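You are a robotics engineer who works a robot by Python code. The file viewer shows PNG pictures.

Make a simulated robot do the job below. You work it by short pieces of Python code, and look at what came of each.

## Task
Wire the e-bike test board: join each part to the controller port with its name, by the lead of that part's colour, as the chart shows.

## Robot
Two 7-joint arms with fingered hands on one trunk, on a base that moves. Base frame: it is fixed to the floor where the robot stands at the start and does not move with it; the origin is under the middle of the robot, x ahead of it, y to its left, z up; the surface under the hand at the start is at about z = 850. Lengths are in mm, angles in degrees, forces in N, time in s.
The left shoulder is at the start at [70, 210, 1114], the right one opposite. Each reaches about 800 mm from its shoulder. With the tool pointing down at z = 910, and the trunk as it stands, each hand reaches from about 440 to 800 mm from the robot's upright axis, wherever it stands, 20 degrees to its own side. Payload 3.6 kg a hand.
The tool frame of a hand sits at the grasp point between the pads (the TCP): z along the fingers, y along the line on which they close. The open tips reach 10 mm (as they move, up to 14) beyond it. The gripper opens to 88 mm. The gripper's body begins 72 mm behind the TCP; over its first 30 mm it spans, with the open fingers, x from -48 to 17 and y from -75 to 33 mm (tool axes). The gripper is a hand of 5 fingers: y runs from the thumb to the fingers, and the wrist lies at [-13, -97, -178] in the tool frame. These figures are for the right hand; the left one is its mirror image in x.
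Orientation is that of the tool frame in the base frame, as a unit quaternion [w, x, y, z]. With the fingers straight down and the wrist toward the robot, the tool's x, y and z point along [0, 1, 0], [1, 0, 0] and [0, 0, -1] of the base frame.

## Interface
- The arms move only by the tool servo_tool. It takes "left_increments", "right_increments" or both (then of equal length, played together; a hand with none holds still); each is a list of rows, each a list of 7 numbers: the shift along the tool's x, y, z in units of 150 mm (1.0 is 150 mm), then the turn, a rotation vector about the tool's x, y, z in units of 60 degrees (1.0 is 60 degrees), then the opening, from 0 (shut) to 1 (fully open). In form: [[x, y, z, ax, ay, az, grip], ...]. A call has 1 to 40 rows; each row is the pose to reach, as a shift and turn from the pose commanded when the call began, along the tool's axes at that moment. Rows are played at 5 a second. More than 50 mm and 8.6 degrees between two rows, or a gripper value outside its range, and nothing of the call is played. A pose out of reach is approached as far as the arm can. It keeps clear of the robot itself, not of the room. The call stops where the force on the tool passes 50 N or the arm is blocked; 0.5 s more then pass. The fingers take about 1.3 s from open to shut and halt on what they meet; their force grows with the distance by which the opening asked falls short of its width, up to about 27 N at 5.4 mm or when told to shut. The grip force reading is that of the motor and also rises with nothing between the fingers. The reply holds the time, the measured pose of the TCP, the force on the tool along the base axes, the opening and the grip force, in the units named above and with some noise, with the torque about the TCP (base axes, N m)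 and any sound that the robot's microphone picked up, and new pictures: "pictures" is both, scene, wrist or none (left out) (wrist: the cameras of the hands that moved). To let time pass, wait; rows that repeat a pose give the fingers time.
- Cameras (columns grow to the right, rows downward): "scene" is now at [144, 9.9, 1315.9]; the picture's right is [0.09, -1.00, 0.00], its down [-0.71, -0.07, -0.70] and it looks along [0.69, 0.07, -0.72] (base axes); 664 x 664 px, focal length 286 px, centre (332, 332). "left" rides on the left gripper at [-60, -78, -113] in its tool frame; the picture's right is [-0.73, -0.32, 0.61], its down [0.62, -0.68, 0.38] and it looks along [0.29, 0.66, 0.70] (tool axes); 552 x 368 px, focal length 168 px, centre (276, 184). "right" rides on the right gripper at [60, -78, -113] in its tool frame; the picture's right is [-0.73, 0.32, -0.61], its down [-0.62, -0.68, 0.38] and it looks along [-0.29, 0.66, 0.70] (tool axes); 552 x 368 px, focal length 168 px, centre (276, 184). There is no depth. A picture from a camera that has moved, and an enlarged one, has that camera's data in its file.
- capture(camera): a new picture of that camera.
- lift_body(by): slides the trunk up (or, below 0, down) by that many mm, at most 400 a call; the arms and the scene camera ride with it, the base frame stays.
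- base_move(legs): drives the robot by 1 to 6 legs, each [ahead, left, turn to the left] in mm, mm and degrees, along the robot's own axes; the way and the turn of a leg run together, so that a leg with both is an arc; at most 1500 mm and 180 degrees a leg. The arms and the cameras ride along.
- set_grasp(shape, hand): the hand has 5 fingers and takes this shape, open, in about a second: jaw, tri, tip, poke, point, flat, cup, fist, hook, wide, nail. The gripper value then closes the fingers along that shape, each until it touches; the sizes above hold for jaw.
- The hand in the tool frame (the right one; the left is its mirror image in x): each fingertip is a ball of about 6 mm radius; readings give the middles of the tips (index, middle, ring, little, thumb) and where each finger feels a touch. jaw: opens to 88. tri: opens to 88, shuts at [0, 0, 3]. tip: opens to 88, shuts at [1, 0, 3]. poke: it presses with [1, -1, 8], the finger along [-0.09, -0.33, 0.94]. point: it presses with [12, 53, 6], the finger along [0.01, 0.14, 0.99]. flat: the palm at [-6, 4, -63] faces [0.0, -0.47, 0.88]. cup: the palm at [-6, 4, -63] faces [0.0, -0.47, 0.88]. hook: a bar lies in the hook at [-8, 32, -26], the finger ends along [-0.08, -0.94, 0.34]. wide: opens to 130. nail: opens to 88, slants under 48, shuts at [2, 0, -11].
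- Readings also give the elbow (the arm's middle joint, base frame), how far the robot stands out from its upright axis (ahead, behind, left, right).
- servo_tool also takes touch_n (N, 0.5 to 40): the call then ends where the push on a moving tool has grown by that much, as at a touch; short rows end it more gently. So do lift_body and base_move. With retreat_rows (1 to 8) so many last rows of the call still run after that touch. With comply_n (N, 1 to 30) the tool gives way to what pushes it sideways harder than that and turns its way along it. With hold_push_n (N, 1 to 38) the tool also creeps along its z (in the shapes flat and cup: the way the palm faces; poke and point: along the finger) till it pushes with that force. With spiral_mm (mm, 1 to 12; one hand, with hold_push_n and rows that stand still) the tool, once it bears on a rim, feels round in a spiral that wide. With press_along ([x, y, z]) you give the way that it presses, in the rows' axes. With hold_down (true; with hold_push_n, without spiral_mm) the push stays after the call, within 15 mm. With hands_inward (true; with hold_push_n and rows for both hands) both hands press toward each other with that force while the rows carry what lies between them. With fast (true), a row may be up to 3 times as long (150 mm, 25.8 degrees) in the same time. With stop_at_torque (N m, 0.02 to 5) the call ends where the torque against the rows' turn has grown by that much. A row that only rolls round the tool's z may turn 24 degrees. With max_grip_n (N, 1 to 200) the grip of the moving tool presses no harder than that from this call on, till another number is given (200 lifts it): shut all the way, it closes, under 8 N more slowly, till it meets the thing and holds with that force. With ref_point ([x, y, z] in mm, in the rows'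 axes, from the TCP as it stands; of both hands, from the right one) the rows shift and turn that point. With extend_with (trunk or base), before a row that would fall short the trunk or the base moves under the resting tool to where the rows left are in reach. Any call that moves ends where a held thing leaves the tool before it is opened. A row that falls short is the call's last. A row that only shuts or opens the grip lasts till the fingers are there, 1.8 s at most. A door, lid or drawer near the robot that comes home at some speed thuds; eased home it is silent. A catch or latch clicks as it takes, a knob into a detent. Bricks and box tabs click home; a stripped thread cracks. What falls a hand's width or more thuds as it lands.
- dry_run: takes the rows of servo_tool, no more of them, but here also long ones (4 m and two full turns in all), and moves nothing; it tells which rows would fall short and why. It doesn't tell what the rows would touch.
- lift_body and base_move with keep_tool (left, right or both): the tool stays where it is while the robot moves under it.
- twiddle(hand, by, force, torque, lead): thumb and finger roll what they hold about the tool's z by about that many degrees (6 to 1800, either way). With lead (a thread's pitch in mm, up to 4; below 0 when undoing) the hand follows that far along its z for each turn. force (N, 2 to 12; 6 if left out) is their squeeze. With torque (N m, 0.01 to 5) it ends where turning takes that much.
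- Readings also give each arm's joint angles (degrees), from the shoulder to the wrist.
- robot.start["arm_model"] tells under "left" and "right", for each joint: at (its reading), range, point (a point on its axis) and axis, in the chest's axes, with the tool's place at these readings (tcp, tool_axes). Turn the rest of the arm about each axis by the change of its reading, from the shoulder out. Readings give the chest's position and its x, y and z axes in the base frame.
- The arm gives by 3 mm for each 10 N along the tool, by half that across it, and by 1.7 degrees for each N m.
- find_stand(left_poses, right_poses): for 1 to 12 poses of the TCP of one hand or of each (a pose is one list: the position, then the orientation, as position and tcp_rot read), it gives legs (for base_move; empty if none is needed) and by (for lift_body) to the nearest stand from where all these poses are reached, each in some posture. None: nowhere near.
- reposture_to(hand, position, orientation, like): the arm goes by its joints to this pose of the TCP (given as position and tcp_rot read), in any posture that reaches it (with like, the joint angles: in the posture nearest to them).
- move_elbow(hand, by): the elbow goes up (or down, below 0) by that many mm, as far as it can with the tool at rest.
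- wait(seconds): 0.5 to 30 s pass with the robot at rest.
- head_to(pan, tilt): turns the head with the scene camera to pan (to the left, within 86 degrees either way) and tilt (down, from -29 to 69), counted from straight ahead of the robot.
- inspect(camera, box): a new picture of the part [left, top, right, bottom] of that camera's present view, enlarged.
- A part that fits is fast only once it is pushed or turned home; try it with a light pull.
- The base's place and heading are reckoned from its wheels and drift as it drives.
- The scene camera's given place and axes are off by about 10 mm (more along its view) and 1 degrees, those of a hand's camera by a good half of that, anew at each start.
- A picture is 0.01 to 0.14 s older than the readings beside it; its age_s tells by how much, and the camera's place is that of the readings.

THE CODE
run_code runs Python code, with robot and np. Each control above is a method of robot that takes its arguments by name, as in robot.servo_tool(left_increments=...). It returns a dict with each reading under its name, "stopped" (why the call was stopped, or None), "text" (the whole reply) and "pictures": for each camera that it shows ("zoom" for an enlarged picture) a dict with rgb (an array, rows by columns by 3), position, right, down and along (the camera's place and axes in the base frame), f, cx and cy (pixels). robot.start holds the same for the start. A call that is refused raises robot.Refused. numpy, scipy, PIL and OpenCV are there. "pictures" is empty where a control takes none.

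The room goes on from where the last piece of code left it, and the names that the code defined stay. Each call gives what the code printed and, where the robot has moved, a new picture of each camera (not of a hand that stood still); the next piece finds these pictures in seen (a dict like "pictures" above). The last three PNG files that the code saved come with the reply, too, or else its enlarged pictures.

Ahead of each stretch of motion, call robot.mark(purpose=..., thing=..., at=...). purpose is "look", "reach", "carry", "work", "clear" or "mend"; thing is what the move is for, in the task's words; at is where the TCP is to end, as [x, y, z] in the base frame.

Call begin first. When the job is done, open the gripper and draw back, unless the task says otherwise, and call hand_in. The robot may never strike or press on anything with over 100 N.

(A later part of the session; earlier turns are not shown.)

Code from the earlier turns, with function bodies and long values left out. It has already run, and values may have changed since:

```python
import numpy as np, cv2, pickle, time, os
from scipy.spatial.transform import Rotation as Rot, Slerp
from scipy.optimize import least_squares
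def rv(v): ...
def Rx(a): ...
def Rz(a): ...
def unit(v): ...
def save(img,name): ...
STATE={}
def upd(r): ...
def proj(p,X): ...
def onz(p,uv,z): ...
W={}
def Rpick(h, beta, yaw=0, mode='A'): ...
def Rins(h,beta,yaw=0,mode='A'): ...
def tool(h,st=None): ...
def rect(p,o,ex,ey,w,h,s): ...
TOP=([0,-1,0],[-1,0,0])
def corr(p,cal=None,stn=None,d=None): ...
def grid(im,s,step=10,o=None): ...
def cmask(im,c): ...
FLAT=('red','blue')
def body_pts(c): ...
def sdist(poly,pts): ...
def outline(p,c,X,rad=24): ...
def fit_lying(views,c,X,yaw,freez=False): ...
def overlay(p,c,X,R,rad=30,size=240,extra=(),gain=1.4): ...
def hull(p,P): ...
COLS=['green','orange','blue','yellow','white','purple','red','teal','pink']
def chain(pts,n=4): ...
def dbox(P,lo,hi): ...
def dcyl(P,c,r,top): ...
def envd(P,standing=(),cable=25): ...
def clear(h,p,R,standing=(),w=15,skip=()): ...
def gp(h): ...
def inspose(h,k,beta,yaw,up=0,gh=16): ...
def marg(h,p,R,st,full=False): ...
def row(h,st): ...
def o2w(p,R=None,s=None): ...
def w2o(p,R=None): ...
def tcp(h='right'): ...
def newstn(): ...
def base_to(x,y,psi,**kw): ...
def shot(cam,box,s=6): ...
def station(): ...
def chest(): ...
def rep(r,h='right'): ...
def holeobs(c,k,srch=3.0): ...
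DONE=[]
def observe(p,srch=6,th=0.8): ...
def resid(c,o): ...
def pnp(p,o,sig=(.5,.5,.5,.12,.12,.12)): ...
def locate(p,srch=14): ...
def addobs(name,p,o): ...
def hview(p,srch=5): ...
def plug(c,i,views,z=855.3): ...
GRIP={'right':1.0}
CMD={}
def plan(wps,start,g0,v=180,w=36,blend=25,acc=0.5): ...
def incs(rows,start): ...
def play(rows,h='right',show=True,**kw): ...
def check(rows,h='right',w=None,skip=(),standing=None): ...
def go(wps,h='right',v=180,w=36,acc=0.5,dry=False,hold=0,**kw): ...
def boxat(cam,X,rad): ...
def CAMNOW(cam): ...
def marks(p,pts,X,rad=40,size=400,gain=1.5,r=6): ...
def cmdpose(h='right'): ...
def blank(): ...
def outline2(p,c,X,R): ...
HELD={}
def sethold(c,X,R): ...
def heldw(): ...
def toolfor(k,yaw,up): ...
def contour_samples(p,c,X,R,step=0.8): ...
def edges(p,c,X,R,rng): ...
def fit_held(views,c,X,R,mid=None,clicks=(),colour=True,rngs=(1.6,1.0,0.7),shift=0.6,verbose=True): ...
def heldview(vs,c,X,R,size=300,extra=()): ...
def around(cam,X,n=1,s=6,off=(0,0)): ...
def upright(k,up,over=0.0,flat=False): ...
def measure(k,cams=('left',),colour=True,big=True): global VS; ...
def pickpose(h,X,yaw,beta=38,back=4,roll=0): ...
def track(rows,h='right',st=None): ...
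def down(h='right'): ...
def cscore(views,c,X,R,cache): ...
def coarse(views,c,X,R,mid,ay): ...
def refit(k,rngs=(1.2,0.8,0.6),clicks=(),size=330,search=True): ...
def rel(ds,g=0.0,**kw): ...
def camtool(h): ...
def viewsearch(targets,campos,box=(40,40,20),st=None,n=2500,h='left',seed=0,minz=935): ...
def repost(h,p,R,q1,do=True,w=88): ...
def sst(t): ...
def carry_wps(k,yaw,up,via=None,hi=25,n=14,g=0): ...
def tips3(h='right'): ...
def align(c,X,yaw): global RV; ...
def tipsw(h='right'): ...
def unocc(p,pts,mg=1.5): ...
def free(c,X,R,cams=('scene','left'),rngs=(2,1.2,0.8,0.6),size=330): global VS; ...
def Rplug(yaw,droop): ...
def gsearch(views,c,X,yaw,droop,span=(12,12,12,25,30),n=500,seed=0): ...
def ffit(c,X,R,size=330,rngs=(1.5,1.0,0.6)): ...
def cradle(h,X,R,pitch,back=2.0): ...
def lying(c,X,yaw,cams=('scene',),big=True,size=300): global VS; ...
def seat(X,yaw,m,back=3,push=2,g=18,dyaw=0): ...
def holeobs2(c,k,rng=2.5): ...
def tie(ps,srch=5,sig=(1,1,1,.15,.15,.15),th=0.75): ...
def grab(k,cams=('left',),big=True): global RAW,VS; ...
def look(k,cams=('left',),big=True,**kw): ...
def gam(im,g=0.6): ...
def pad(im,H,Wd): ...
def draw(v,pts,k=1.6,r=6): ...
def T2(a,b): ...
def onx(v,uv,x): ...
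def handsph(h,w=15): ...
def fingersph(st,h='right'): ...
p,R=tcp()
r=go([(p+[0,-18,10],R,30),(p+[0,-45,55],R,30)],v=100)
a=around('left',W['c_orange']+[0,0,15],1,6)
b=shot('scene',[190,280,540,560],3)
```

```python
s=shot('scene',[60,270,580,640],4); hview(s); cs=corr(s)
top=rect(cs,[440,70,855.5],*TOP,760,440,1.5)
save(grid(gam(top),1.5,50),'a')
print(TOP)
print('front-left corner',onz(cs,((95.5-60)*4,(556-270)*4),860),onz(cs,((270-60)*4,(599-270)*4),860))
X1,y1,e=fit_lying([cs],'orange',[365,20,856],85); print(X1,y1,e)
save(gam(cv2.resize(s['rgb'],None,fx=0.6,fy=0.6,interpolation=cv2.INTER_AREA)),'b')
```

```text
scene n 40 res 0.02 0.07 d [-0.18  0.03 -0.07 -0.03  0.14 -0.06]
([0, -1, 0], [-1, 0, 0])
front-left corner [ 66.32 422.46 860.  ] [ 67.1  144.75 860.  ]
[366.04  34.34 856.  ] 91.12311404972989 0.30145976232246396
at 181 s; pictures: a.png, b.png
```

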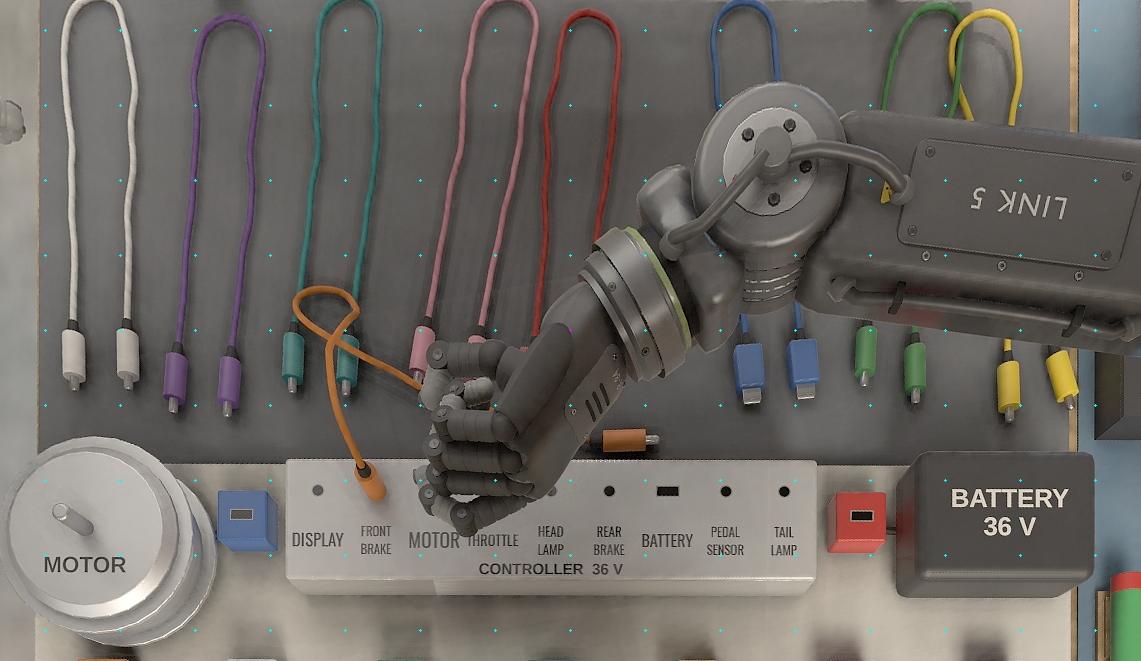

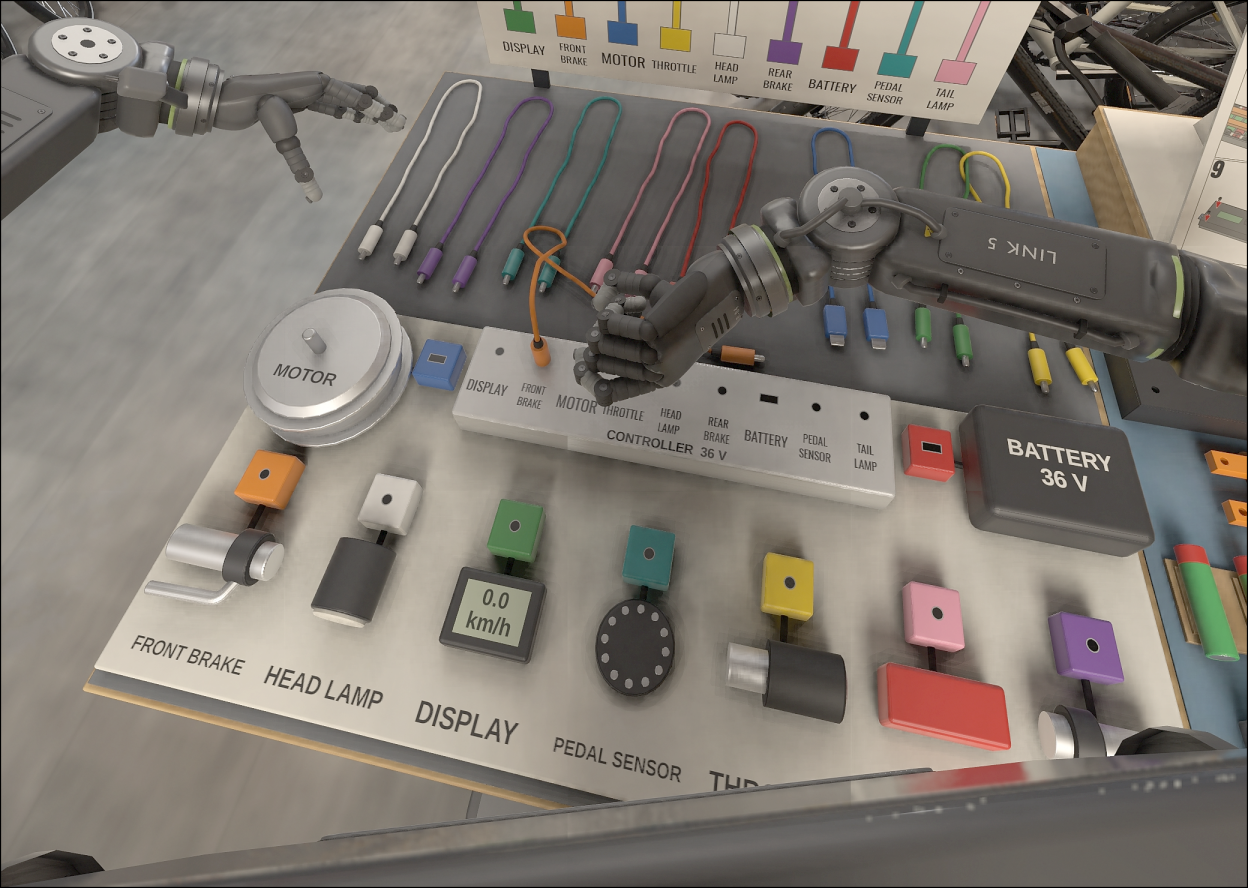

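```python
lib15='''
GPS={'nail':np.array([2.2,-1.5,-11.5]),'tip':np.array([0.7,-0.9,2.5])}
SHAPE={'right':'nail','left':'tip'}
def gp(h): return GPS[SHAPE[h]]*[1 if h=='right' else -1,1,1]
def handsph(h,w=15):
    if SHAPE[h]=='nail' and w<50:
        g=w/2+6
        S=chain([[2.3,g,-11,5.5],[2.3,g+13.5,-13.8,6.5],[5,g*0.6+31.5,-32,7],[8,25,-67,10]])+chain([[2,-g-1,-12,6],[2,-g-22,-17,7],[2,-g*0.6-28,-46,9],[3,-g*0.3-20,-70,14]])
    else:
        g=w/2+6
        S=chain([[1,g,2.7,6],[2,g+9,-7,6.5],[4,g*0.6+21,-28,7],[8,25,-67,10]])+chain([[1,-g,2,6.5],[1,-g-13,-12,7.5],[2,-g*0.6-23,-40,9],[3,-g*0.3-20,-70,14]])
    S+=chain([[-7,-3,-42,6],[-6.5,2,-27,6.5],[-7.5,25,-25.5,7],[-6,24,-62,9]])+chain([[-21,-6,-48,6],[-21,0,-33,6.5],[-22.5,22,-29,7],[-22,22,-62,9]])+chain([[-30.5,-7,-52,6],[-32,1,-38,6],[-35,18,-36,6.5],[-38,17,-62,9]])
    S+=[[-14,0,-80,30],[-14,-30,-102,31],[-13,-62,-132,42],[-13,-97,-178,55],[61,-84,-122,16],[45,-80,-122,11],[30,-76,-122,11]]
    S=np.array(S,float)
    if h=='left': S[:,0]*=-1
    return S
def envd(P,standing=(),cable=20):
    D={'table':dbox(P,[48,-900,800],[690,430,850]),'board':dbox(P,[67,-262,800],[349.6,425,860]),'ctrl':dbox(P,[262,-82,800],[336,246,895.5]),'batt':dbox(P,[260,-254,800],[339,-143,900]),
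       'motor':np.minimum(dcyl(P,[287,360],59,904),dcyl(P,[287,360],46,913)),'axle':dcyl(P,[287,360],6,937),'parts':dbox(P,[100,-245,800],[170,410,892]),
       'chart':dbox(P,[668,-200,850],[690,362,1190]),'box':dbox(P,[350,-600,800],[470,-275,895]),'shelf':dbox(P,[480,-700,800],[720,-290,950])}
    for c in COLS:
        X=W['p_'+c]; D['b_'+c]=dbox(P,[X[0]-15,X[1]-15,800],X+[15,15,0])
    for k in standing:
        X=W[k]; D[k]=np.minimum(dbox(P,X-[5.5,9,0],X+[5.5,9,28]) if k[2:] in FLAT else dcyl(P,X,6.5,X[2]+28),dcyl(P,X,3.5,X[2]+28+cable))
    return D
def pickp(h,X,yaw,beta,mode='A',back=7,up=2):
    R=Rpick(h,beta,yaw,mode); return np.array(X,float)+Rz(yaw)@[back,0,0]+[0,0,up]-R@gp(h),R
def insp_(h,k,beta,psi,mode='A',gh=17):
    R=Rins(h,beta,psi,mode); return W[k]+[0,0,gh]-R@gp(h),R
def clr(h,p,R,w=13,standing=None,skip=()):
    S=handsph(h,w); P=p+S[:,:3]@R.T; D=envd(P,DONE if standing is None else standing); o=sorted((round(float((d-S[:,3]).min()),1),k,int((d-S[:,3]).argmin())) for k,d in D.items() if k not in skip); return o[:2]
'''
open('lib15.py','w').write(lib15); exec(lib15)
print(Rpick('right',30,90,'B').round(2)); print(Rins('right',30,90,'B').round(2))
st=station(); print(st)
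for yaw in (100,120,135,150):
    p,R=pickp('right',[398,10,856],yaw,30,'B'); print('pickB',yaw,marg('right',p,R,st),clr('right',p,R,26,skip=('table',)))
for psi in (45,60,75,90,105,120):
    p,R=insp_('right','p_orange',22,psi,'B'); print('insB',psi,marg('right',p,R,st),clr('right',p,R))
```

```text
[[ 0.    1.   -0.  ]
 [ 0.87 -0.   -0.5 ]
 [-0.5   0.   -0.87]]
[[ 0.    1.    0.  ]
 [ 0.5  -0.    0.87]
 [ 0.87  0.   -0.5 ]]
(np.float64(-42.32227110997035), np.float64(32.72359994023024), np.float64(15.021168660735691), np.float64(1194.3))
pickB 100 -1 [(1.3, 'board', 17), (11.5, 'ctrl', 21)]
pickB 120 1 [(2.8, 'board', 17), (8.1, 'ctrl', 21)]
pickB 135 3 [(7.0, 'board', 17), (7.2, 'ctrl', 23)]
pickB 150 12 [(7.7, 'ctrl', 24), (12.2, 'board', 18)]
insB 45 -1 [(-12.7, 'parts', 53), (1.9, 'b_orange', 43)]
insB 60 -1 [(-10.4, 'parts', 65), (0.3, 'motor', 5)]
insB 75 -1 [(-6.9, 'parts', 65), (-5.2, 'motor', 5)]
insB 90 -1 [(-6.4, 'motor', 5), (-3.2, 'parts', 66)]
insB 105 6 [(-9.2, 'motor', 35), (-2.0, 'parts', 67)]
insB 120 11 [(-18.2, 'motor', 50), (1.4, 'b_orange', 44)]
at 181 s; pictures: none, as the robot has not moved
```

```python
SHAPE['left']='nail'
pr,Rr=pickp('right',[358.5,34.3,856],0,10,'A',back=0,up=3)
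pe,Re=pickp('right',np.array([402,-6,856])+Rz(25)@[-8.4,0,0],25,10,'A',back=0,up=3)
print(marg('right',pr,Rr,st),clr('right',pr,Rr,29,skip=('table',)),marg('right',pe,Re,st))
p0,R0=tcp()
wps=[(pr+[5,0,75],Rr,29),(pr+[0,0,22],Rr,29,100)]
rows=go(wps,dry=True,w=42); track(rows)
for s_ in [st,(-50,30,0,1190),(-80,30,-10,1190),(-100,50,0,1190),(-100,50,15,1190),(-130,40,0,1190)]:
    a=[marg('left',*pickp('left',[402,-6,856],y,24,'A'),s_) for y in (100,115,130)]
    b=[marg('left',*insp_('left','p_orange',15,ps,'A'),s_) for ps in (-75,-60,-45,-30,-15)]
    print(np.round(s_),a,b)
for ps in (-75,-60,-45,-30,-15): print(ps,clr('left',*insp_('left','p_orange',15,ps,'A')))
```

```text
31 [(2.8, 'board', 4), (16.3, 'ctrl', 4)] 26
rows 19 min clear [(16.3, 'ctrl', 4, 18), (16.7, 'ctrl', 4, 17)] | dry: every row is in reach right fingertips at the last pose, as now bent (base frame): [[359.0, 57.0, 880.0], [372.0, 33.0, 906.0], [387.0, 30.0, 912.0], [397.0, 29.0, 915.0], [359.0, 15.0, 880.0]]
track: max err 0.0 min margin 7 end q [ 105.   42. -139.  115.  -58.   17.  144.] max step 12.0
[ -42.   33.   15. 1194.] [22, 13, 5] [-1, 0, 11, 25, 25]
[ -50   30    0 1190] [18, 8, 1] [-1, 1, 10, 20, 24]
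[ -80   30  -10 1190] [16, 6, 0] [-1, -1, 7, 17, 20]
[-100   50    0 1190] [23, 15, 5] [-1, 3, 14, 25, 24]
[-100   50   15 1190] [24, 15, 7] [-1, 2, 15, 29, 27]
[-130   40    0 1190] [27, 17, 9] [-1, -1, 12, 24, 28]
-75 [(-4.7, 'motor', 17), (3.1, 'parts', 4)]
-60 [(2.4, 'motor', 17), (3.3, 'parts', 5)]
-45 [(3.6, 'parts', 5), (10.7, 'motor', 17)]
-30 [(3.9, 'parts', 6), (11.2, 'b_orange', 1)]
-15 [(4.5, 'parts', 8), (11.3, 'b_orange', 0)]
at 181 s; pictures: scene
```

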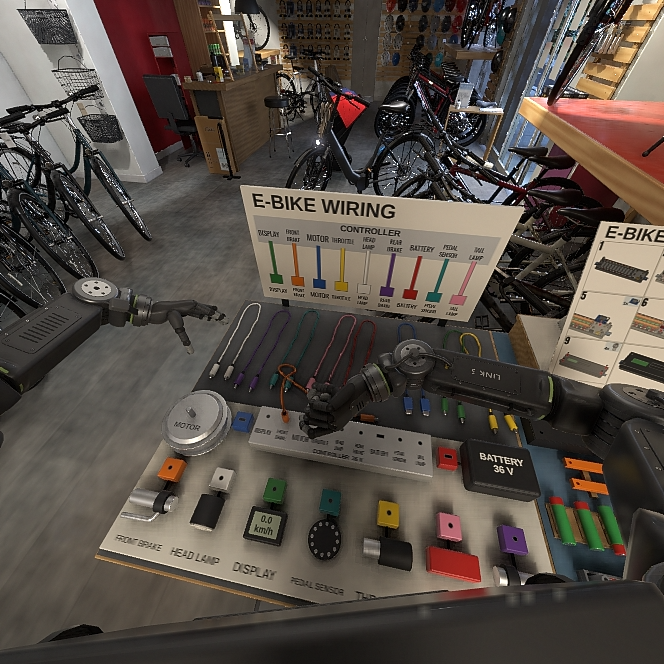

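```python
robot.mark(purpose='reach',thing='second orange plug, to rake it out from behind the controller',at=[float(x) for x in pr])
r=play(rows)
Xl,yl,m=lying('orange',X1,y1)
print(tipsw())
```

```text
Traceback (most recent call last):
  File "code124", line 2, in <module>
    r=play(rows)
Refused: row 10 steps farther than a row can; nothing moved
at 181 s; pictures: scene
```

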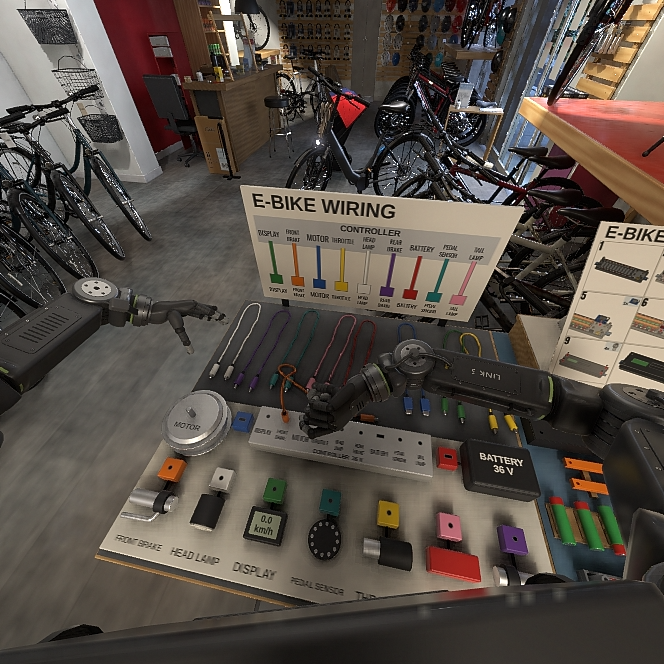

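```python
r=go(wps,w=39)
Xl,yl,m=lying('orange',X1,y1)
print(tipsw())
```

```text
t 185.2 stop None | p [357.8  35.  868.6] F [0.6, -1.0, -0.3] M [0.0, 0.01, 0.01] w 29.4 g 0.0 q [109, 39, -146, 116, -44, 12, 133]
   > right joints allow a turn about the tool's z of: [0.0, -330.0]
right n 14 res 0.06 0.1 d [ 0.15  0.7  -1.17  0.04  0.02 -0.07]
scene n 9 res 0.03 0.07 d [-0.08 -0.11 -0.02 -0.02  0.14 -0.05]
plug [365.91  34.12 856.65] yaw 88.9 droop -6.0 tips(up,side,fwd) [[21.5, 7.3, -22.6], [22.7, 6.4, 19.2]] mid [22.1   6.88 -1.72]
[[358.88  56.17 879.28]
 [358.96  14.37 880.57]]
at 185 s; pictures: scene, right, a.png
```

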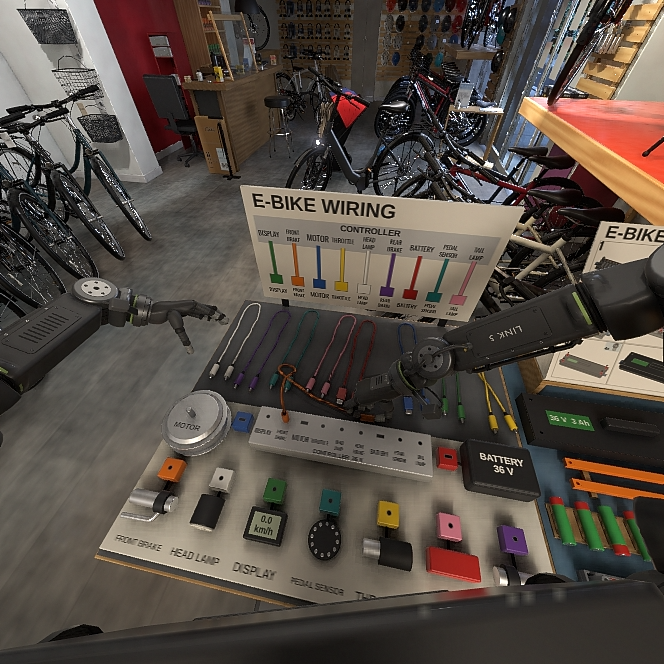

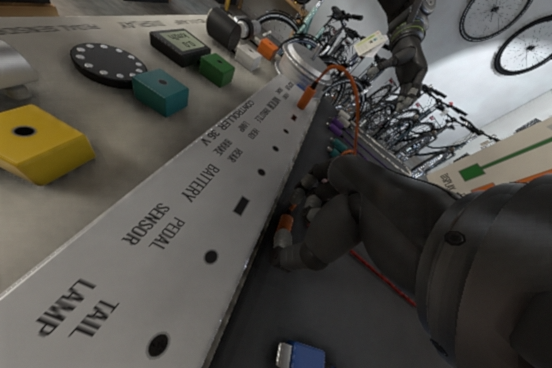

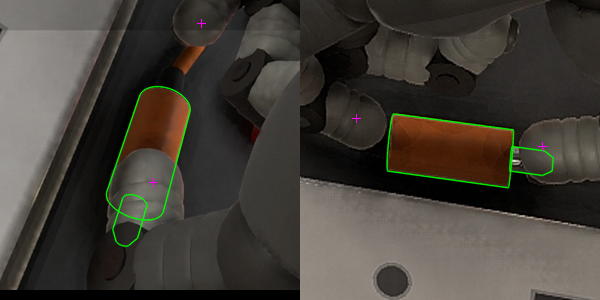

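```python
p,R=tcp(); G=29/88
robot.mark(purpose='work',thing='second orange plug, raked out onto free mat',at=[398.,-8.,848.])
r=play([(p+[-0.3,-1.2,-d],R,G) for d in (5,10,15,19,20.3)],touch_n=4); print(tipsw())
if not r['stopped'] or tipsw()[:,2].max()<862:
    p,R=tcp(); c=p+R@gp('right')
    def at(dx,dy,dz,a): 
        R2=Rz(a)@R; return (c+[dx,dy,dz]-R2@gp('right'),R2,29)
    r=go([at(10,-3,0,2),at(30,-25,0,8),at(39,-41,0,12),at(34,-42,10,12),at(40,-60,60,12)],v=70,acc=0.3)
s=shot('scene',[240,330,480,470],5); save(gam(s['rgb']),'a')
```

```text
t 187.4 stop None | p [357.4  34.2 849.3] F [-0.2, -0.2, -0.6] M [-0.04, -0.01, 0.03] w 29.4 g 0.0 q [105, 38, -145, 114, -45, 11, 132]
   > right joints allow a turn about the tool's z of: [0.0, -340.0]
[[358.48  55.37 859.98]
 [358.56  13.57 861.27]]
t 189.8 stop None | p [397.4 -25.2 909.6] F [-1.1, -0.2, -0.5] M [0.0, -0.04, -0.04] w 29.4 g 0.0 q [101, 56, -125, 108, -50, 44, 122]
   > right joints allow a turn about the tool's z of: [30.0, -80.0]
at 190 s; pictures: scene, right, a.png
```

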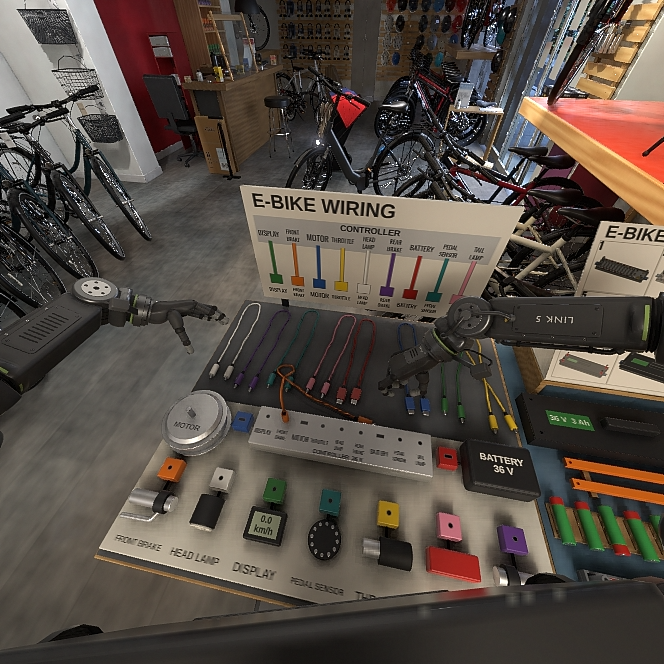

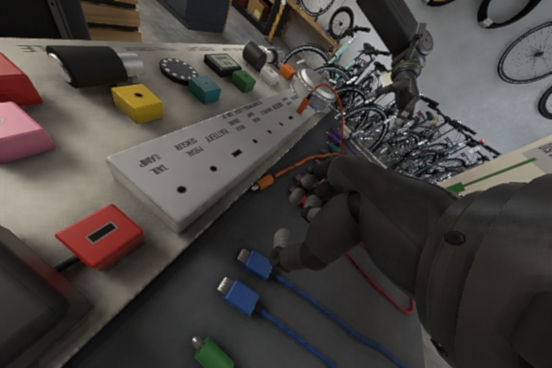

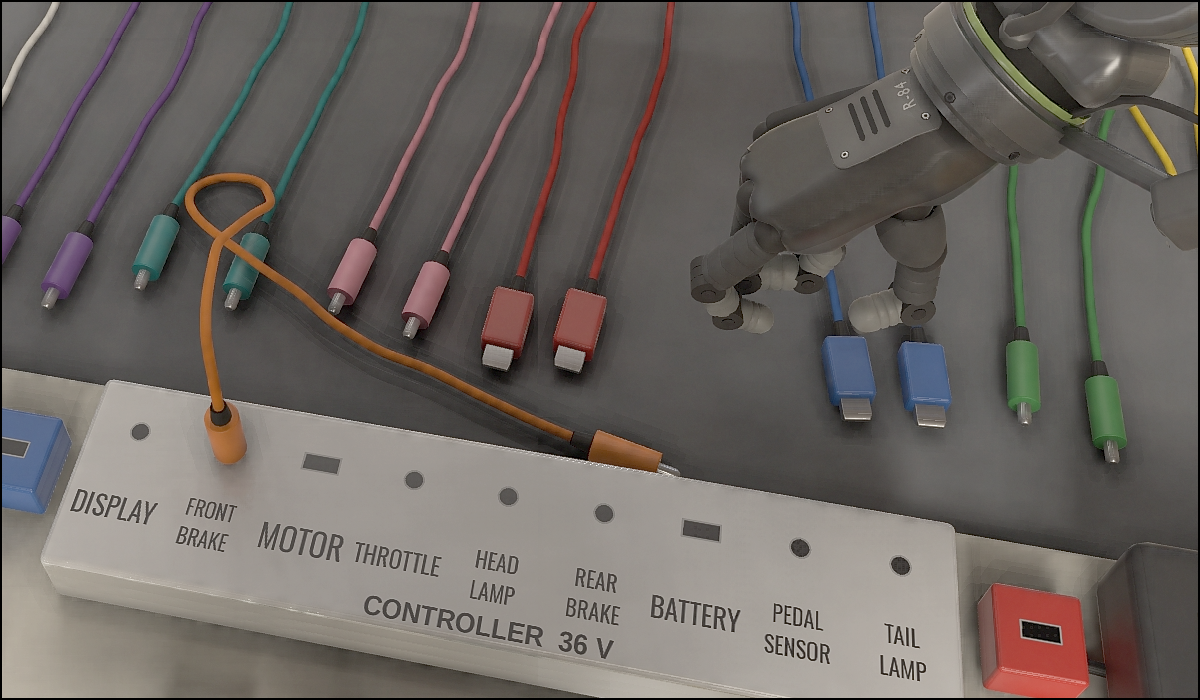

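```python
s=shot('scene',[150,290,540,520],4); hview(s); cs=corr(s)
r_=shot('right',[200,60,400,260],4); hview(r_); cr=corr(r_)
l_=shot('left',[290,130,552,330],4); hview(l_); cl=corr(l_)
from scipy.ndimage import distance_transform_edt as edt, map_coordinates as mc
def cdist(v,c):
    m=cmask(v['rgb'],c).astype(np.uint8); m=cv2.morphologyEx(m,cv2.MORPH_OPEN,np.ones((2,2),np.uint8))>0
    return edt(~m)-edt(m)
def cloud(vs,c,lo,hi,step=1.5,tol=1.2):
    g=np.stack(np.meshgrid(*[np.arange(a,b,step) for a,b in zip(lo,hi)],indexing='ij'),-1).reshape(-1,3)
    for v in vs:
        D=cdist(v,c); u=proj(v,g); k=v['f']/((g-v['position'])@v['along']); d=mc(D,[u[:,1],u[:,0]],order=1,cval=99)/k; g=g[d<tol]
    return g
C3=cloud([cs,cl,cr],'orange',(300,10,850),(470,260,990),tol=0.6); C2=cloud([cs,cl],'orange',(300,10,850),(470,260,990),tol=-0.3)
def clus(C,r=10):
    out=[]; C=C.copy()
    while len(C):
        i=C[:,1].argmin(); m=np.linalg.norm(C-C[i],axis=1)<r*1.5; out.append(np.r_[C[m].mean(0),m.sum()]); C=C[~m]
    return np.array(out)
print(clus(C3).round(0).tolist()); print(clus(C2).round(0).tolist())
save(np.vstack([pad(gam(cr['rgb']),700,1048),pad(gam(cl['rgb']),700,1048)]),'a')
X1,y1,e=fit_lying([cs,cr],'orange',[357,35,856],85); print(X1,y1,e)
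```

```text
scene n 30 res 0.01 0.07 d [-0.16  0.01 -0.03 -0.02  0.14 -0.06]
right n 14 res 0.09 0.15 d [-0.68 -0.34  0.46 -0.05  0.01 -0.07]
left n 12 res 0.07 0.43 d [ 0.81  1.26 -0.67  0.01  0.15  0.01]
[[358.0, 31.0, 858.0, 492.0], [360.0, 41.0, 855.0, 328.0], [359.0, 46.0, 861.0, 302.0], [363.0, 50.0, 853.0, 80.0], [365.0, 69.0, 855.0, 120.0], [368.0, 81.0, 856.0, 140.0], [371.0, 94.0, 857.0, 123.0], [375.0, 106.0, 857.0, 110.0], [378.0, 116.0, 859.0, 93.0], [381.0, 126.0, 858.0, 104.0], [383.0, 136.0, 860.0, 115.0], [385.0, 146.0, 859.0, 94.0], [388.0, 155.0, 861.0, 88.0], [392.0, 166.0, 861.0, 105.0], [399.0, 178.0, 862.0, 101.0], [315.0, 188.0, 905.0, 737.0], [315.0, 190.0, 919.0, 223.0], [407.0, 191.0, 862.0, 136.0], [315.0, 189.0, 940.0, 81.0], [321.0, 191.0, 954.0, 81.0], [318.0, 195.0, 900.0, 94.0], [318.0, 196.0, 912.0, 61.0], [334.0, 196.0, 957.0, 71.0], [348.0, 200.0, 954.0, 81.0], [372.0, 205.0, 941.0, 174.0], [413.0, 203.0, 863.0, 119.0], [359.0, 203.0, 950.0, 54.0], [387.0, 210.0, 929.0, 168.0], [398.0, 211.0, 917.0, 125.0], [410.0, 210.0, 904.0, 99.0], [428.0, 211.0, 886.0, 101.0], [419.0, 211.0, 896.0, 42.0], [420.0, 217.0, 864.0, 97.0], [426.0, 230.0, 863.0, 99.0], [434.0, 241.0, 862.0, 97.0], [437.0, 248.0, 866.0, 27.0], [441.0, 250.0, 862.0, 23.0]]
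[[357.0, 31.0, 857.0, 491.0], [361.0, 41.0, 854.0, 321.0], [354.0, 45.0, 865.0, 453.0], [360.0, 49.0, 858.0, 230.0], [348.0, 52.0, 874.0, 46.0], [355.0, 68.0, 874.0, 266.0], [364.0, 68.0, 856.0, 180.0], [353.0, 78.0, 884.0, 130.0], [363.0, 79.0, 866.0, 202.0], [369.0, 83.0, 853.0, 109.0], [358.0, 88.0, 881.0, 195.0], [354.0, 93.0, 892.0, 129.0], [369.0, 93.0, 862.0, 252.0], [375.0, 100.0, 854.0, 101.0], [361.0, 101.0, 884.0, 209.0], [369.0, 105.0, 869.0, 199.0], [356.0, 108.0, 898.0, 149.0], [376.0, 112.0, 858.0, 225.0], [363.0, 115.0, 889.0, 177.0], [372.0, 119.0, 874.0, 220.0], [356.0, 121.0, 905.0, 149.0], [381.0, 123.0, 857.0, 117.0], [363.0, 128.0, 896.0, 118.0], [378.0, 129.0, 867.0, 198.0], [372.0, 131.0, 882.0, 109.0], [355.0, 135.0, 914.0, 147.0], [384.0, 139.0, 857.0, 195.0], [377.0, 140.0, 874.0, 108.0], [363.0, 141.0, 905.0, 48.0], [373.0, 147.0, 889.0, 43.0], [358.0, 150.0, 919.0, 157.0], [385.0, 151.0, 863.0, 237.0], [391.0, 153.0, 853.0, 67.0], [379.0, 156.0, 882.0, 167.0], [369.0, 156.0, 905.0, 115.0], [362.0, 161.0, 923.0, 141.0], [377.0, 164.0, 895.0, 177.0], [391.0, 163.0, 861.0, 264.0], [370.0, 168.0, 915.0, 187.0], [385.0, 167.0, 876.0, 139.0], [399.0, 172.0, 856.0, 94.0], [382.0, 172.0, 891.0, 90.0], [376.0, 172.0, 906.0, 44.0], [369.0, 176.0, 927.0, 129.0], [396.0, 176.0, 865.0, 137.0], [375.0, 181.0, 921.0, 142.0], [405.0, 185.0, 859.0, 188.0], [311.0, 186.0, 912.0, 547.0], [313.0, 188.0, 931.0, 92.0], [374.0, 189.0, 930.0, 194.0], [315.0, 190.0, 900.0, 457.0], [318.0, 194.0, 916.0, 128.0], [405.0, 193.0, 867.0, 99.0], [316.0, 190.0, 947.0, 81.0], [381.0, 194.0, 923.0, 60.0], [413.0, 195.0, 855.0, 125.0], [326.0, 194.0, 957.0, 51.0], [320.0, 197.0, 903.0, 47.0], [373.0, 204.0, 939.0, 203.0], [411.0, 202.0, 864.0, 238.0], [340.0, 198.0, 956.0, 56.0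], [355.0, 202.0, 951.0, 70.0], [383.0, 207.0, 928.0, 238.0], [409.0, 208.0, 874.0, 28.0], [420.0, 209.0, 856.0, 117.0], [362.0, 205.0, 947.0, 7.0], [394.0, 213.0, 920.0, 201.0], [410.0, 210.0, 904.0, 75.0], [421.0, 211.0, 893.0, 71.0], [435.0, 211.0, 880.0, 105.0], [382.0, 212.0, 935.0, 14.0], [417.0, 216.0, 867.0, 158.0], [448.0, 213.0, 868.0, 81.0], [388.0, 216.0, 906.0, 68.0], [459.0, 219.0, 859.0, 138.0], [392.0, 221.0, 930.0, 87.0], [427.0, 222.0, 856.0, 103.0], [398.0, 220.0, 894.0, 69.0], [411.0, 224.0, 880.0, 129.0], [465.0, 225.0, 854.0, 145.0], [425.0, 228.0, 864.0, 215.0], [401.0, 227.0, 923.0, 116.0], [453.0, 231.0, 872.0, 205.0], [434.0, 234.0, 856.0, 173.0], [465.0, 234.0, 857.0, 127.0], [424.0, 235.0, 871.0, 31.0], [438.0, 234.0, 891.0, 148.0], [415.0, 233.0, 912.0, 65.0], [426.0, 235.0, 902.0, 43.0], [466.0, 242.0, 852.0, 72.0], [433.0, 242.0, 864.0, 136.0], [448.0, 238.0, 880.0, 1.0], [442.0, 248.0, 859.0, 112.0], [457.0, 251.0, 855.0, 77.0], [443.0, 252.0, 863.0, 8.0]]
[358.64  38.3  856.  ] 76.69035826593667 0.6473873619348446
at 190 s; pictures: a.png
```

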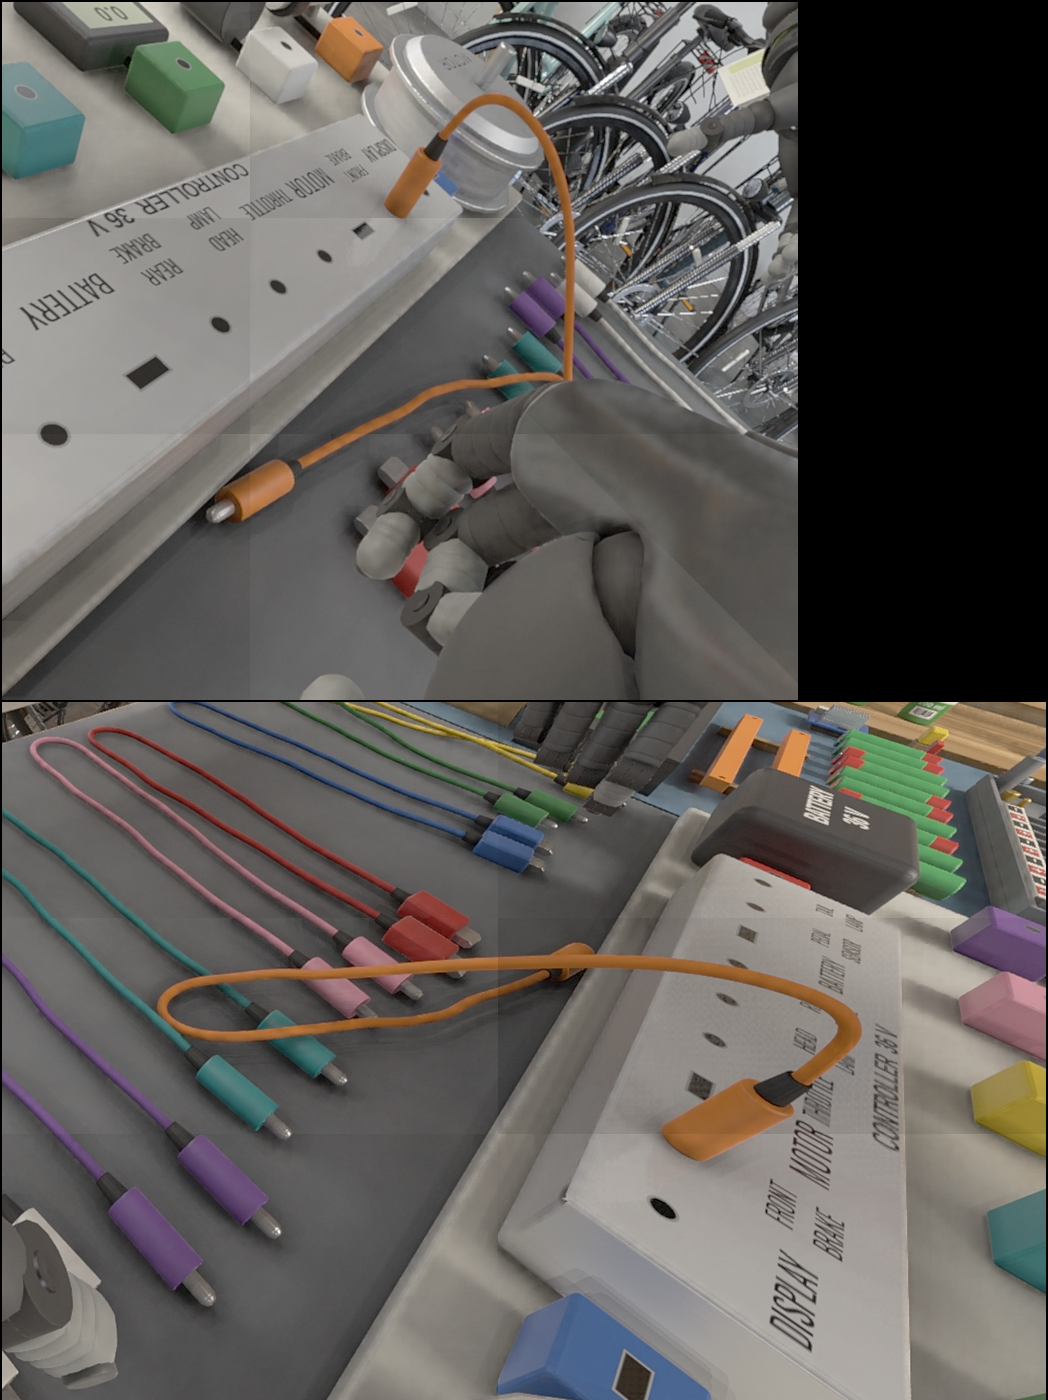

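```python
lib16='''
def SG(h): return np.array([1 if h=='right' else -1,1,1])
def tipsw(h='right'):
    p,R=tcp(h); return p+np.array(STATE[h+'_fingertips'],float)[[0,4]]@R.T
def fingersph(st,h='right'):
    p,R=o2w(*tool(h,st)); t=np.array(st[h+'_fingertips'],float); sg=SG(h); a,b=t[0]*sg,t[4]*sg
    if st[h+'_shape']=='nail':
        S=chain([np.r_[a+[0,1,0],5.7],np.r_[a+[0,14,-2],6.5],np.r_[a+[2,27,-20],7]],5)+chain([np.r_[b+[0,-1,0],6],np.r_[b+[0,-21,-4],7.5],np.r_[b+[0,-20,-34],9]],5)
    else:
        S=chain([np.r_[a,6.3],np.r_[a+[0.5,9,-9],7],np.r_[a+[2,14,-28],7]],5)+chain([np.r_[b,6.7],np.r_[b+[0,-12,-13],8],np.r_[b+[1,-8,-42],9]],5)
    S+=chain([[-7,-3,-44,6],[-6.5,2,-27,7],[-7.5,25,-25.5,7],[-6,24,-62,9]],3)+chain([[-21,-6,-50,6],[-21,0,-33,7],[-22.5,22,-29,7],[-22,22,-62,9]],3)+chain([[-30.5,-7,-54,6],[-32,1,-38,6.5],[-35,18,-36,7],[-38,17,-62,9]],3); S=np.array(S)
    return p+(S[:,:3]*sg)@R.T,S[:,3]
def fit_held(views,c,X,R,mid=None,clicks=(),colour=True,rngs=(1.6,1.0,0.7),shift=0.6,verbose=True,plane=None):
    b,pn=body_pts(c); X=np.array(X,float); X00,R00=X.copy(),R.copy(); sh=np.zeros(3); own=HELD.get('h','right')
    rob=lambda d,s:np.sign(d)*s*np.sqrt(np.log1p((d/s)**2))
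    for stage in (['c','c'] if colour else [])+list(rngs):
        R0=R; O=[]
        for p in views:
            Xv=X+(sh if p['cam']!=own else 0)
            if stage=='c':
                pts,k=outline2(p,c,Xv,R)
                if pts is not None: pts=pts[unocc(p,pts)]; O.append((p,0,pts,np.ones(len(pts))*0.5,k,0.5))
            else:
                e,k=edges(p,c,Xv,R,stage); O+=[(p,i,pts,w,k,0) for i,(pts,w) in enumerate(e)]
        O=[o for o in O if len(o[2])>2]
        def res(x,sc):
            R=R0@rv(np.radians(x[3:6])); out=[]
            for p,part,pts,w,k,off in O:
                d=(sdist(hull(p,(b,pn)[part]@R.T+x[:3]+(x[6:] if p['cam']!=own else 0)),pts)+off)/k
                out.append(rob(d,np.where(d>0,sc*2,sc) if stage=='c' else sc)*w/0.3)
            for p,uv,zz in clicks:
                Y=x[:3]+R[:,2]*zz+(x[6:] if p['cam']!=own else 0); out.append((proj(p,Y)-uv)/p['f']*((Y-p['position'])@p['along'])/0.05)
            out+=[(x[:3]-X00)/5,Rot.from_matrix(R00.T@R).as_rotvec(degrees=True)/np.array([5,12,4 if c in FLAT else 1]),x[6:]/shift]
            if mid is not None: out.append((((mid-x[:3])@R)[:2]-[HELD.get('h0',2.2),0])/np.array([1.0,0.5]))
            if plane is not None: out.append([(x[2]-plane)/0.3,R[2,2]/0.01])
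            return np.concatenate(out)
        x=np.r_[X,0,0,0,sh]
        for sc in ((1.5,0.5) if stage=='c' else (stage*0.3,)): s=least_squares(res,x,args=(sc,),max_nfev=25); x=s.x
        X=x[:3]; R=R0@rv(np.radians(x[3:6])); sh=x[6:]
    if verbose: print('fit pts',[(o[0]['cam'][0],o[1],len(o[2])) for o in O],'shift',sh,'sd',np.sqrt(np.diag(np.linalg.inv(s.jac.T@s.jac)))[:5])
    HELD['sh']=sh
    return X,R
def heldview(vs,c,X,R,size=300,extra=()):
    return np.hstack([overlay(v,c,X+(HELD.get('sh',0) if v['cam']!=HELD.get('h','right') else 0),R,size=size,extra=extra,rad=32) for v in vs])
def sethold(c,X,R,quiet=False):
    h=HELD['h']; p,Rt=tcp(h); HELD.update(c=c,X=Rt.T@(X-p),R=Rt.T@R); t=np.array(STATE[h+'_fingertips'])[[0,4]].mean(0); a=HELD['R'][:,2]*SG(h)
    if not quiet: print('held: pitch %.1f skew %.1f'%(np.degrees(np.arctan2(a[2],abs(a[0]))),np.degrees(np.arcsin(a[1]))),'pinch in plug (h,side,fwd)',(t-HELD['X'])@HELD['R'])
def heldw():
    p,Rt=tcp(HELD['h']); return p+Rt@HELD['X'],Rt@HELD['R']
def grab(k,cams=('scene',),big=True,X=None):
    global VS
    h=HELD['h']; X=heldw()[0] if X is None else X; VS=[]
    for cam in (h,)+tuple(cams):
        z=around(cam,X,1,6)
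        if big:
            if cam=='scene': wd=around(cam,np.array([260,np.clip(X[1],-100,260),880.]),1,2.6)
            else: wd=shot(cam,[0,0,552,368],2 if cam==h else 2.5)
            tie([z,wd])
        VS.append(corr(z))
    return VS
def truth(Y):
    rr=VS[0]; dd=rr.get('d',np.zeros(6)); Q=rv(np.radians(dd[3:])); pos=rr['position']; return Q@(Y-(pos-dd[:3]))+pos,Q
def refit(k,rngs=(1.2,0.8,0.6),clicks=(),size=300,search=True,use=None,shift=0.4):
    c=HELD['c']; h=HELD['h']; p,Rt=tcp(h); Xh,Q=truth(p+Rt@HELD['X0']); Rh=Q@Rt@HELD['R0']; mid=truth(tipsw(h).mean(0))[0]; V=VS if use is None else [VS[i] for i in use]
    if search: Xh,Rh=coarse(V[:1],c,Xh,Rh,mid,Q@Rt[:,1])
    X,R=fit_held(V,c,Xh,Rh,mid,colour=False,rngs=rngs,shift=shift,clicks=clicks)
    if len(V)>1: X=X+HELD['sh']*0.7; HELD['sh']=HELD['sh']*0.3
    sethold(c,X,R); a=R[:,2]
    if k: print('tip-hole',X+23.6*a-W[k],'lean xy deg',np.degrees(np.arcsin(a[:2])),'wide',R[:,1])
    save(heldview(VS,c,X,R,size,extra=[W[k]] if k else []),'a'); return X,R
def look(k,cams=('scene',),big=True,**kw):
    HELD['X0'],HELD['R0']=HELD['X'].copy(),HELD['R'].copy(); grab(k,cams,big); return refit(k,**kw)
def upright(k,up,lean=0.0):
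    """tool pose with the held plug upright (its top leaning 'lean' deg so the hand rises), pin tip 'up' over socket k"""
    X,R=heldw(); p,Rt=tcp(HELD['h']); a=R[:,2]; f=unit(Rt[:,2]*[1,1,0]); t=unit(np.array([0,0,-1.])-f*np.tan(np.radians(lean)))
    ax=np.cross(a,t); Q=rv(unit(ax)*np.arcsin(np.linalg.norm(ax))) if np.linalg.norm(ax)>1e-6 else np.eye(3)
    if HELD['c'] in FLAT:
        w=(Q@R)[:,1]; ang=np.degrees(np.arctan2(w[0],w[1])); ang=(ang+90)%180-90; Q=Rz(ang-HELD.get('slot',0))@Q
    R2=Q@Rt; return W[k]+[0,0,up]-t*23.6-R2@HELD['X'],R2
def dwn(h): return (tcp(h)[1].T@np.array([0,0,-1.])).tolist()
def check(rows,h='right',w=None,skip=(),standing=None):
    o=[clear(h,p,R,DONE if standing is None else standing,w=w or max(13,g*88),skip=skip)+(i,) for i,(p,R,g) in enumerate(rows)]
    d=robot.dry_run(**{h+'_increments':incs(rows[:40],cmdpose(h))}); t=d['text'].replace(chr(10),' '); t=t.split(h+' fingertips')[0]
    best={}
    for x in sorted(o): best.setdefault(x[1],(round(x[0],1),)+x[1:])
    print('rows',len(rows),'clear',list(best.values())[:3],'| dry:',t[:400]); return d
def rep(r,h='right'):
    p,R=tcp(h); print('t',r.get('time'),'stop',(r['stopped'] or '')[:75],'| p',p.round(1),'F',r[h+'_force'],'w',r[h+'_gripper_width'],'g',r[h+'_grasp_force'],'q',np.round(r[h+'_joint angles']).astype(int).tolist())
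    for l in r['text'].split(chr(10)):
        if l.startswith(h+'_touch') or (l.strip() and not l.startswith(('time','left','right','trunk travel','robot x','stands out','chest','head pan','stopped in'))) or (l.startswith(h+' ') and 'joints allow' not in l): print('   >',l[:300])
def play2(rl,rr,**kw):
    n=max(len(rl),len(rr)); rl=rl+rl[-1:]*(n-len(rl)); rr=rr+rr[-1:]*(n-len(rr))
    while rl:
        r=upd(robot.servo_tool(left_increments=incs(rl[:40],cmdpose('left')),right_increments=incs(rr[:40],cmdpose('right')),pictures='none',**kw))
        for h,x in (('left',rl[:40]),('right',rr[:40])):
            GRIP[h]=x[-1][2]
            if r['stopped'] or np.linalg.norm(tcp(h)[0]-x[-1][0])>6: CMD.pop(h,None)
            else: CMD[h]=w2o(*x[-1][:2])
        rl,rr=rl[40:],rr[40:]
        if r['stopped']: break
    rep(r,'left'); rep(r,'right'); return r
def rowsfor(h,wps,v=200,w=39,acc=0.5): return plan(wps,cmdpose(h),GRIP[h],v,w,acc=acc)
'''
open('lib16.py','w').write(lib16); exec(lib16)
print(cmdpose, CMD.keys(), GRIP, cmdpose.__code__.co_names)
GRIP['left']=1.0
pc,Rc=pickp('left',[389.5,160,858.3],74,6,'A',back=0,up=0)
print(marg('left',pc,Rc,st,True),clr('left',pc,Rc,12,skip=('table',)))
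pl0,Rl0=tcp('left')
wl=[(pc+[20,60,150],Rc,30),(pc+[0,-8,60],Rc,12,150),(pc+[0,0,22],Rc,12,100)]
rowsL=rowsfor('left',wl); check(rowsL,'left'); track(rowsL,'left')
```

```text
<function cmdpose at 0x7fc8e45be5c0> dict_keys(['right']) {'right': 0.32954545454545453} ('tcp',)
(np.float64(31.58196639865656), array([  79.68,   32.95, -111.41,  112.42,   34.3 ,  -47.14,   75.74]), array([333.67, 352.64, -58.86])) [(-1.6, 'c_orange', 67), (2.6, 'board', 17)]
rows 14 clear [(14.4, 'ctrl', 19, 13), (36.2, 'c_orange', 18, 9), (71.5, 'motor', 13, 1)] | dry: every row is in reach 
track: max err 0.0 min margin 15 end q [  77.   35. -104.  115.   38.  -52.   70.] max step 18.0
at 190 s; pictures: scene
```

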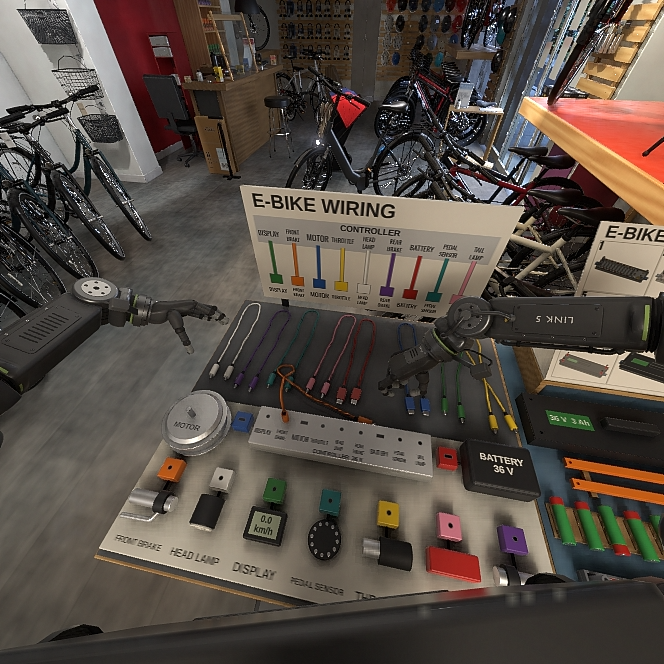

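```python
def pickp(h,X,yaw,beta,mode='A',back=7,up=2,roll=0):
    R=Rz(yaw)@Rx(roll)@Rpick(h,beta,0,mode); return np.array(X,float)+Rz(yaw)@[back,0,0]+[0,0,up]-R@gp(h),R
pc,Rc=pickp('left',[379.5,121,859.4],75,8,'A',back=0,up=0,roll=5.5)
print(Rc[:,1],marg('left',pc,Rc,st),clr('left',pc,Rc,10,skip=('table',)))
robot.mark(purpose='mend',thing='orange lead, to lift its plug out by the cable',at=[float(x) for x in pc])
r=upd(robot.set_grasp(shape='nail',hand='left')); GRIP['left']=1.0; SHAPE['left']='nail'
wl=[(pc+[20,70,160],Rc,30),(pc+[2,0,70],Rc,12,160),(pc+[2,0,22],Rc,12,100)]
rowsL=rowsfor('left',wl); check(rowsL,'left'); r=play(rowsL,'left'); print(r['left_fingertips'],tipsw('left'))
HELD['h']='left'
vs=grab(None,('scene','right'),X=np.array([379.5,121,866.]))
T_=np.array([truth(x)[0] for x in tipsw('left')]); print(T_)
save(np.hstack([marks(v,list(T_)+[np.array([379.5,121,858.5])],np.array([379.5,121,868.]),rad=55,size=400) for v in vs]),'a')
```

```text
[ 0.96 -0.26 -0.1 ] 29 [(0.8, 'board', 17), (7.0, 'ctrl', 17)]
rows 14 clear [(7.5, 'ctrl', 17, 12), (47.8, 'c_orange', 17, 8), (71.3, 'motor', 13, 1)] | dry: every row is in reach 
t 195.0 stop  | p [381.6 122.2 868.1] F [0.8, -0.2, 0.1] w 11.5 g 0.0 q [76, 29, -102, 113, 44, -57, 72]
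[[-1.8, 12.8, -9.7], [7.3, -2.4, -38.3], [21.0, -5.4, -47.1], [30.7, -7.3, -52.3], [-1.8, -13.2, -11.6]] [[394.68 118.27 876.68]
 [369.94 125.23 881.06]]
left tie [-0.74 -0.09 -1.7   0.04 -0.02  0.  ] n 13 bad {} 
scene tie [-0.18 -0.01 -0.05 -0.03  0.14 -0.06] n 22 bad {} 
right tie [-1.06  0.37 -0.78  0.04 -0.   -0.13] n 12 bad {'c_blue': 0.36} ['c_blue', 'c_yellow', 'c_white', 'c_purple', 'c_red', 'c_teal', 'c_pink', 'p_yellow', 'p_red']
[[393.99 118.28 875.02]
 [369.25 125.23 879.4 ]]
at 195 s; pictures: scene, left, a.png
```

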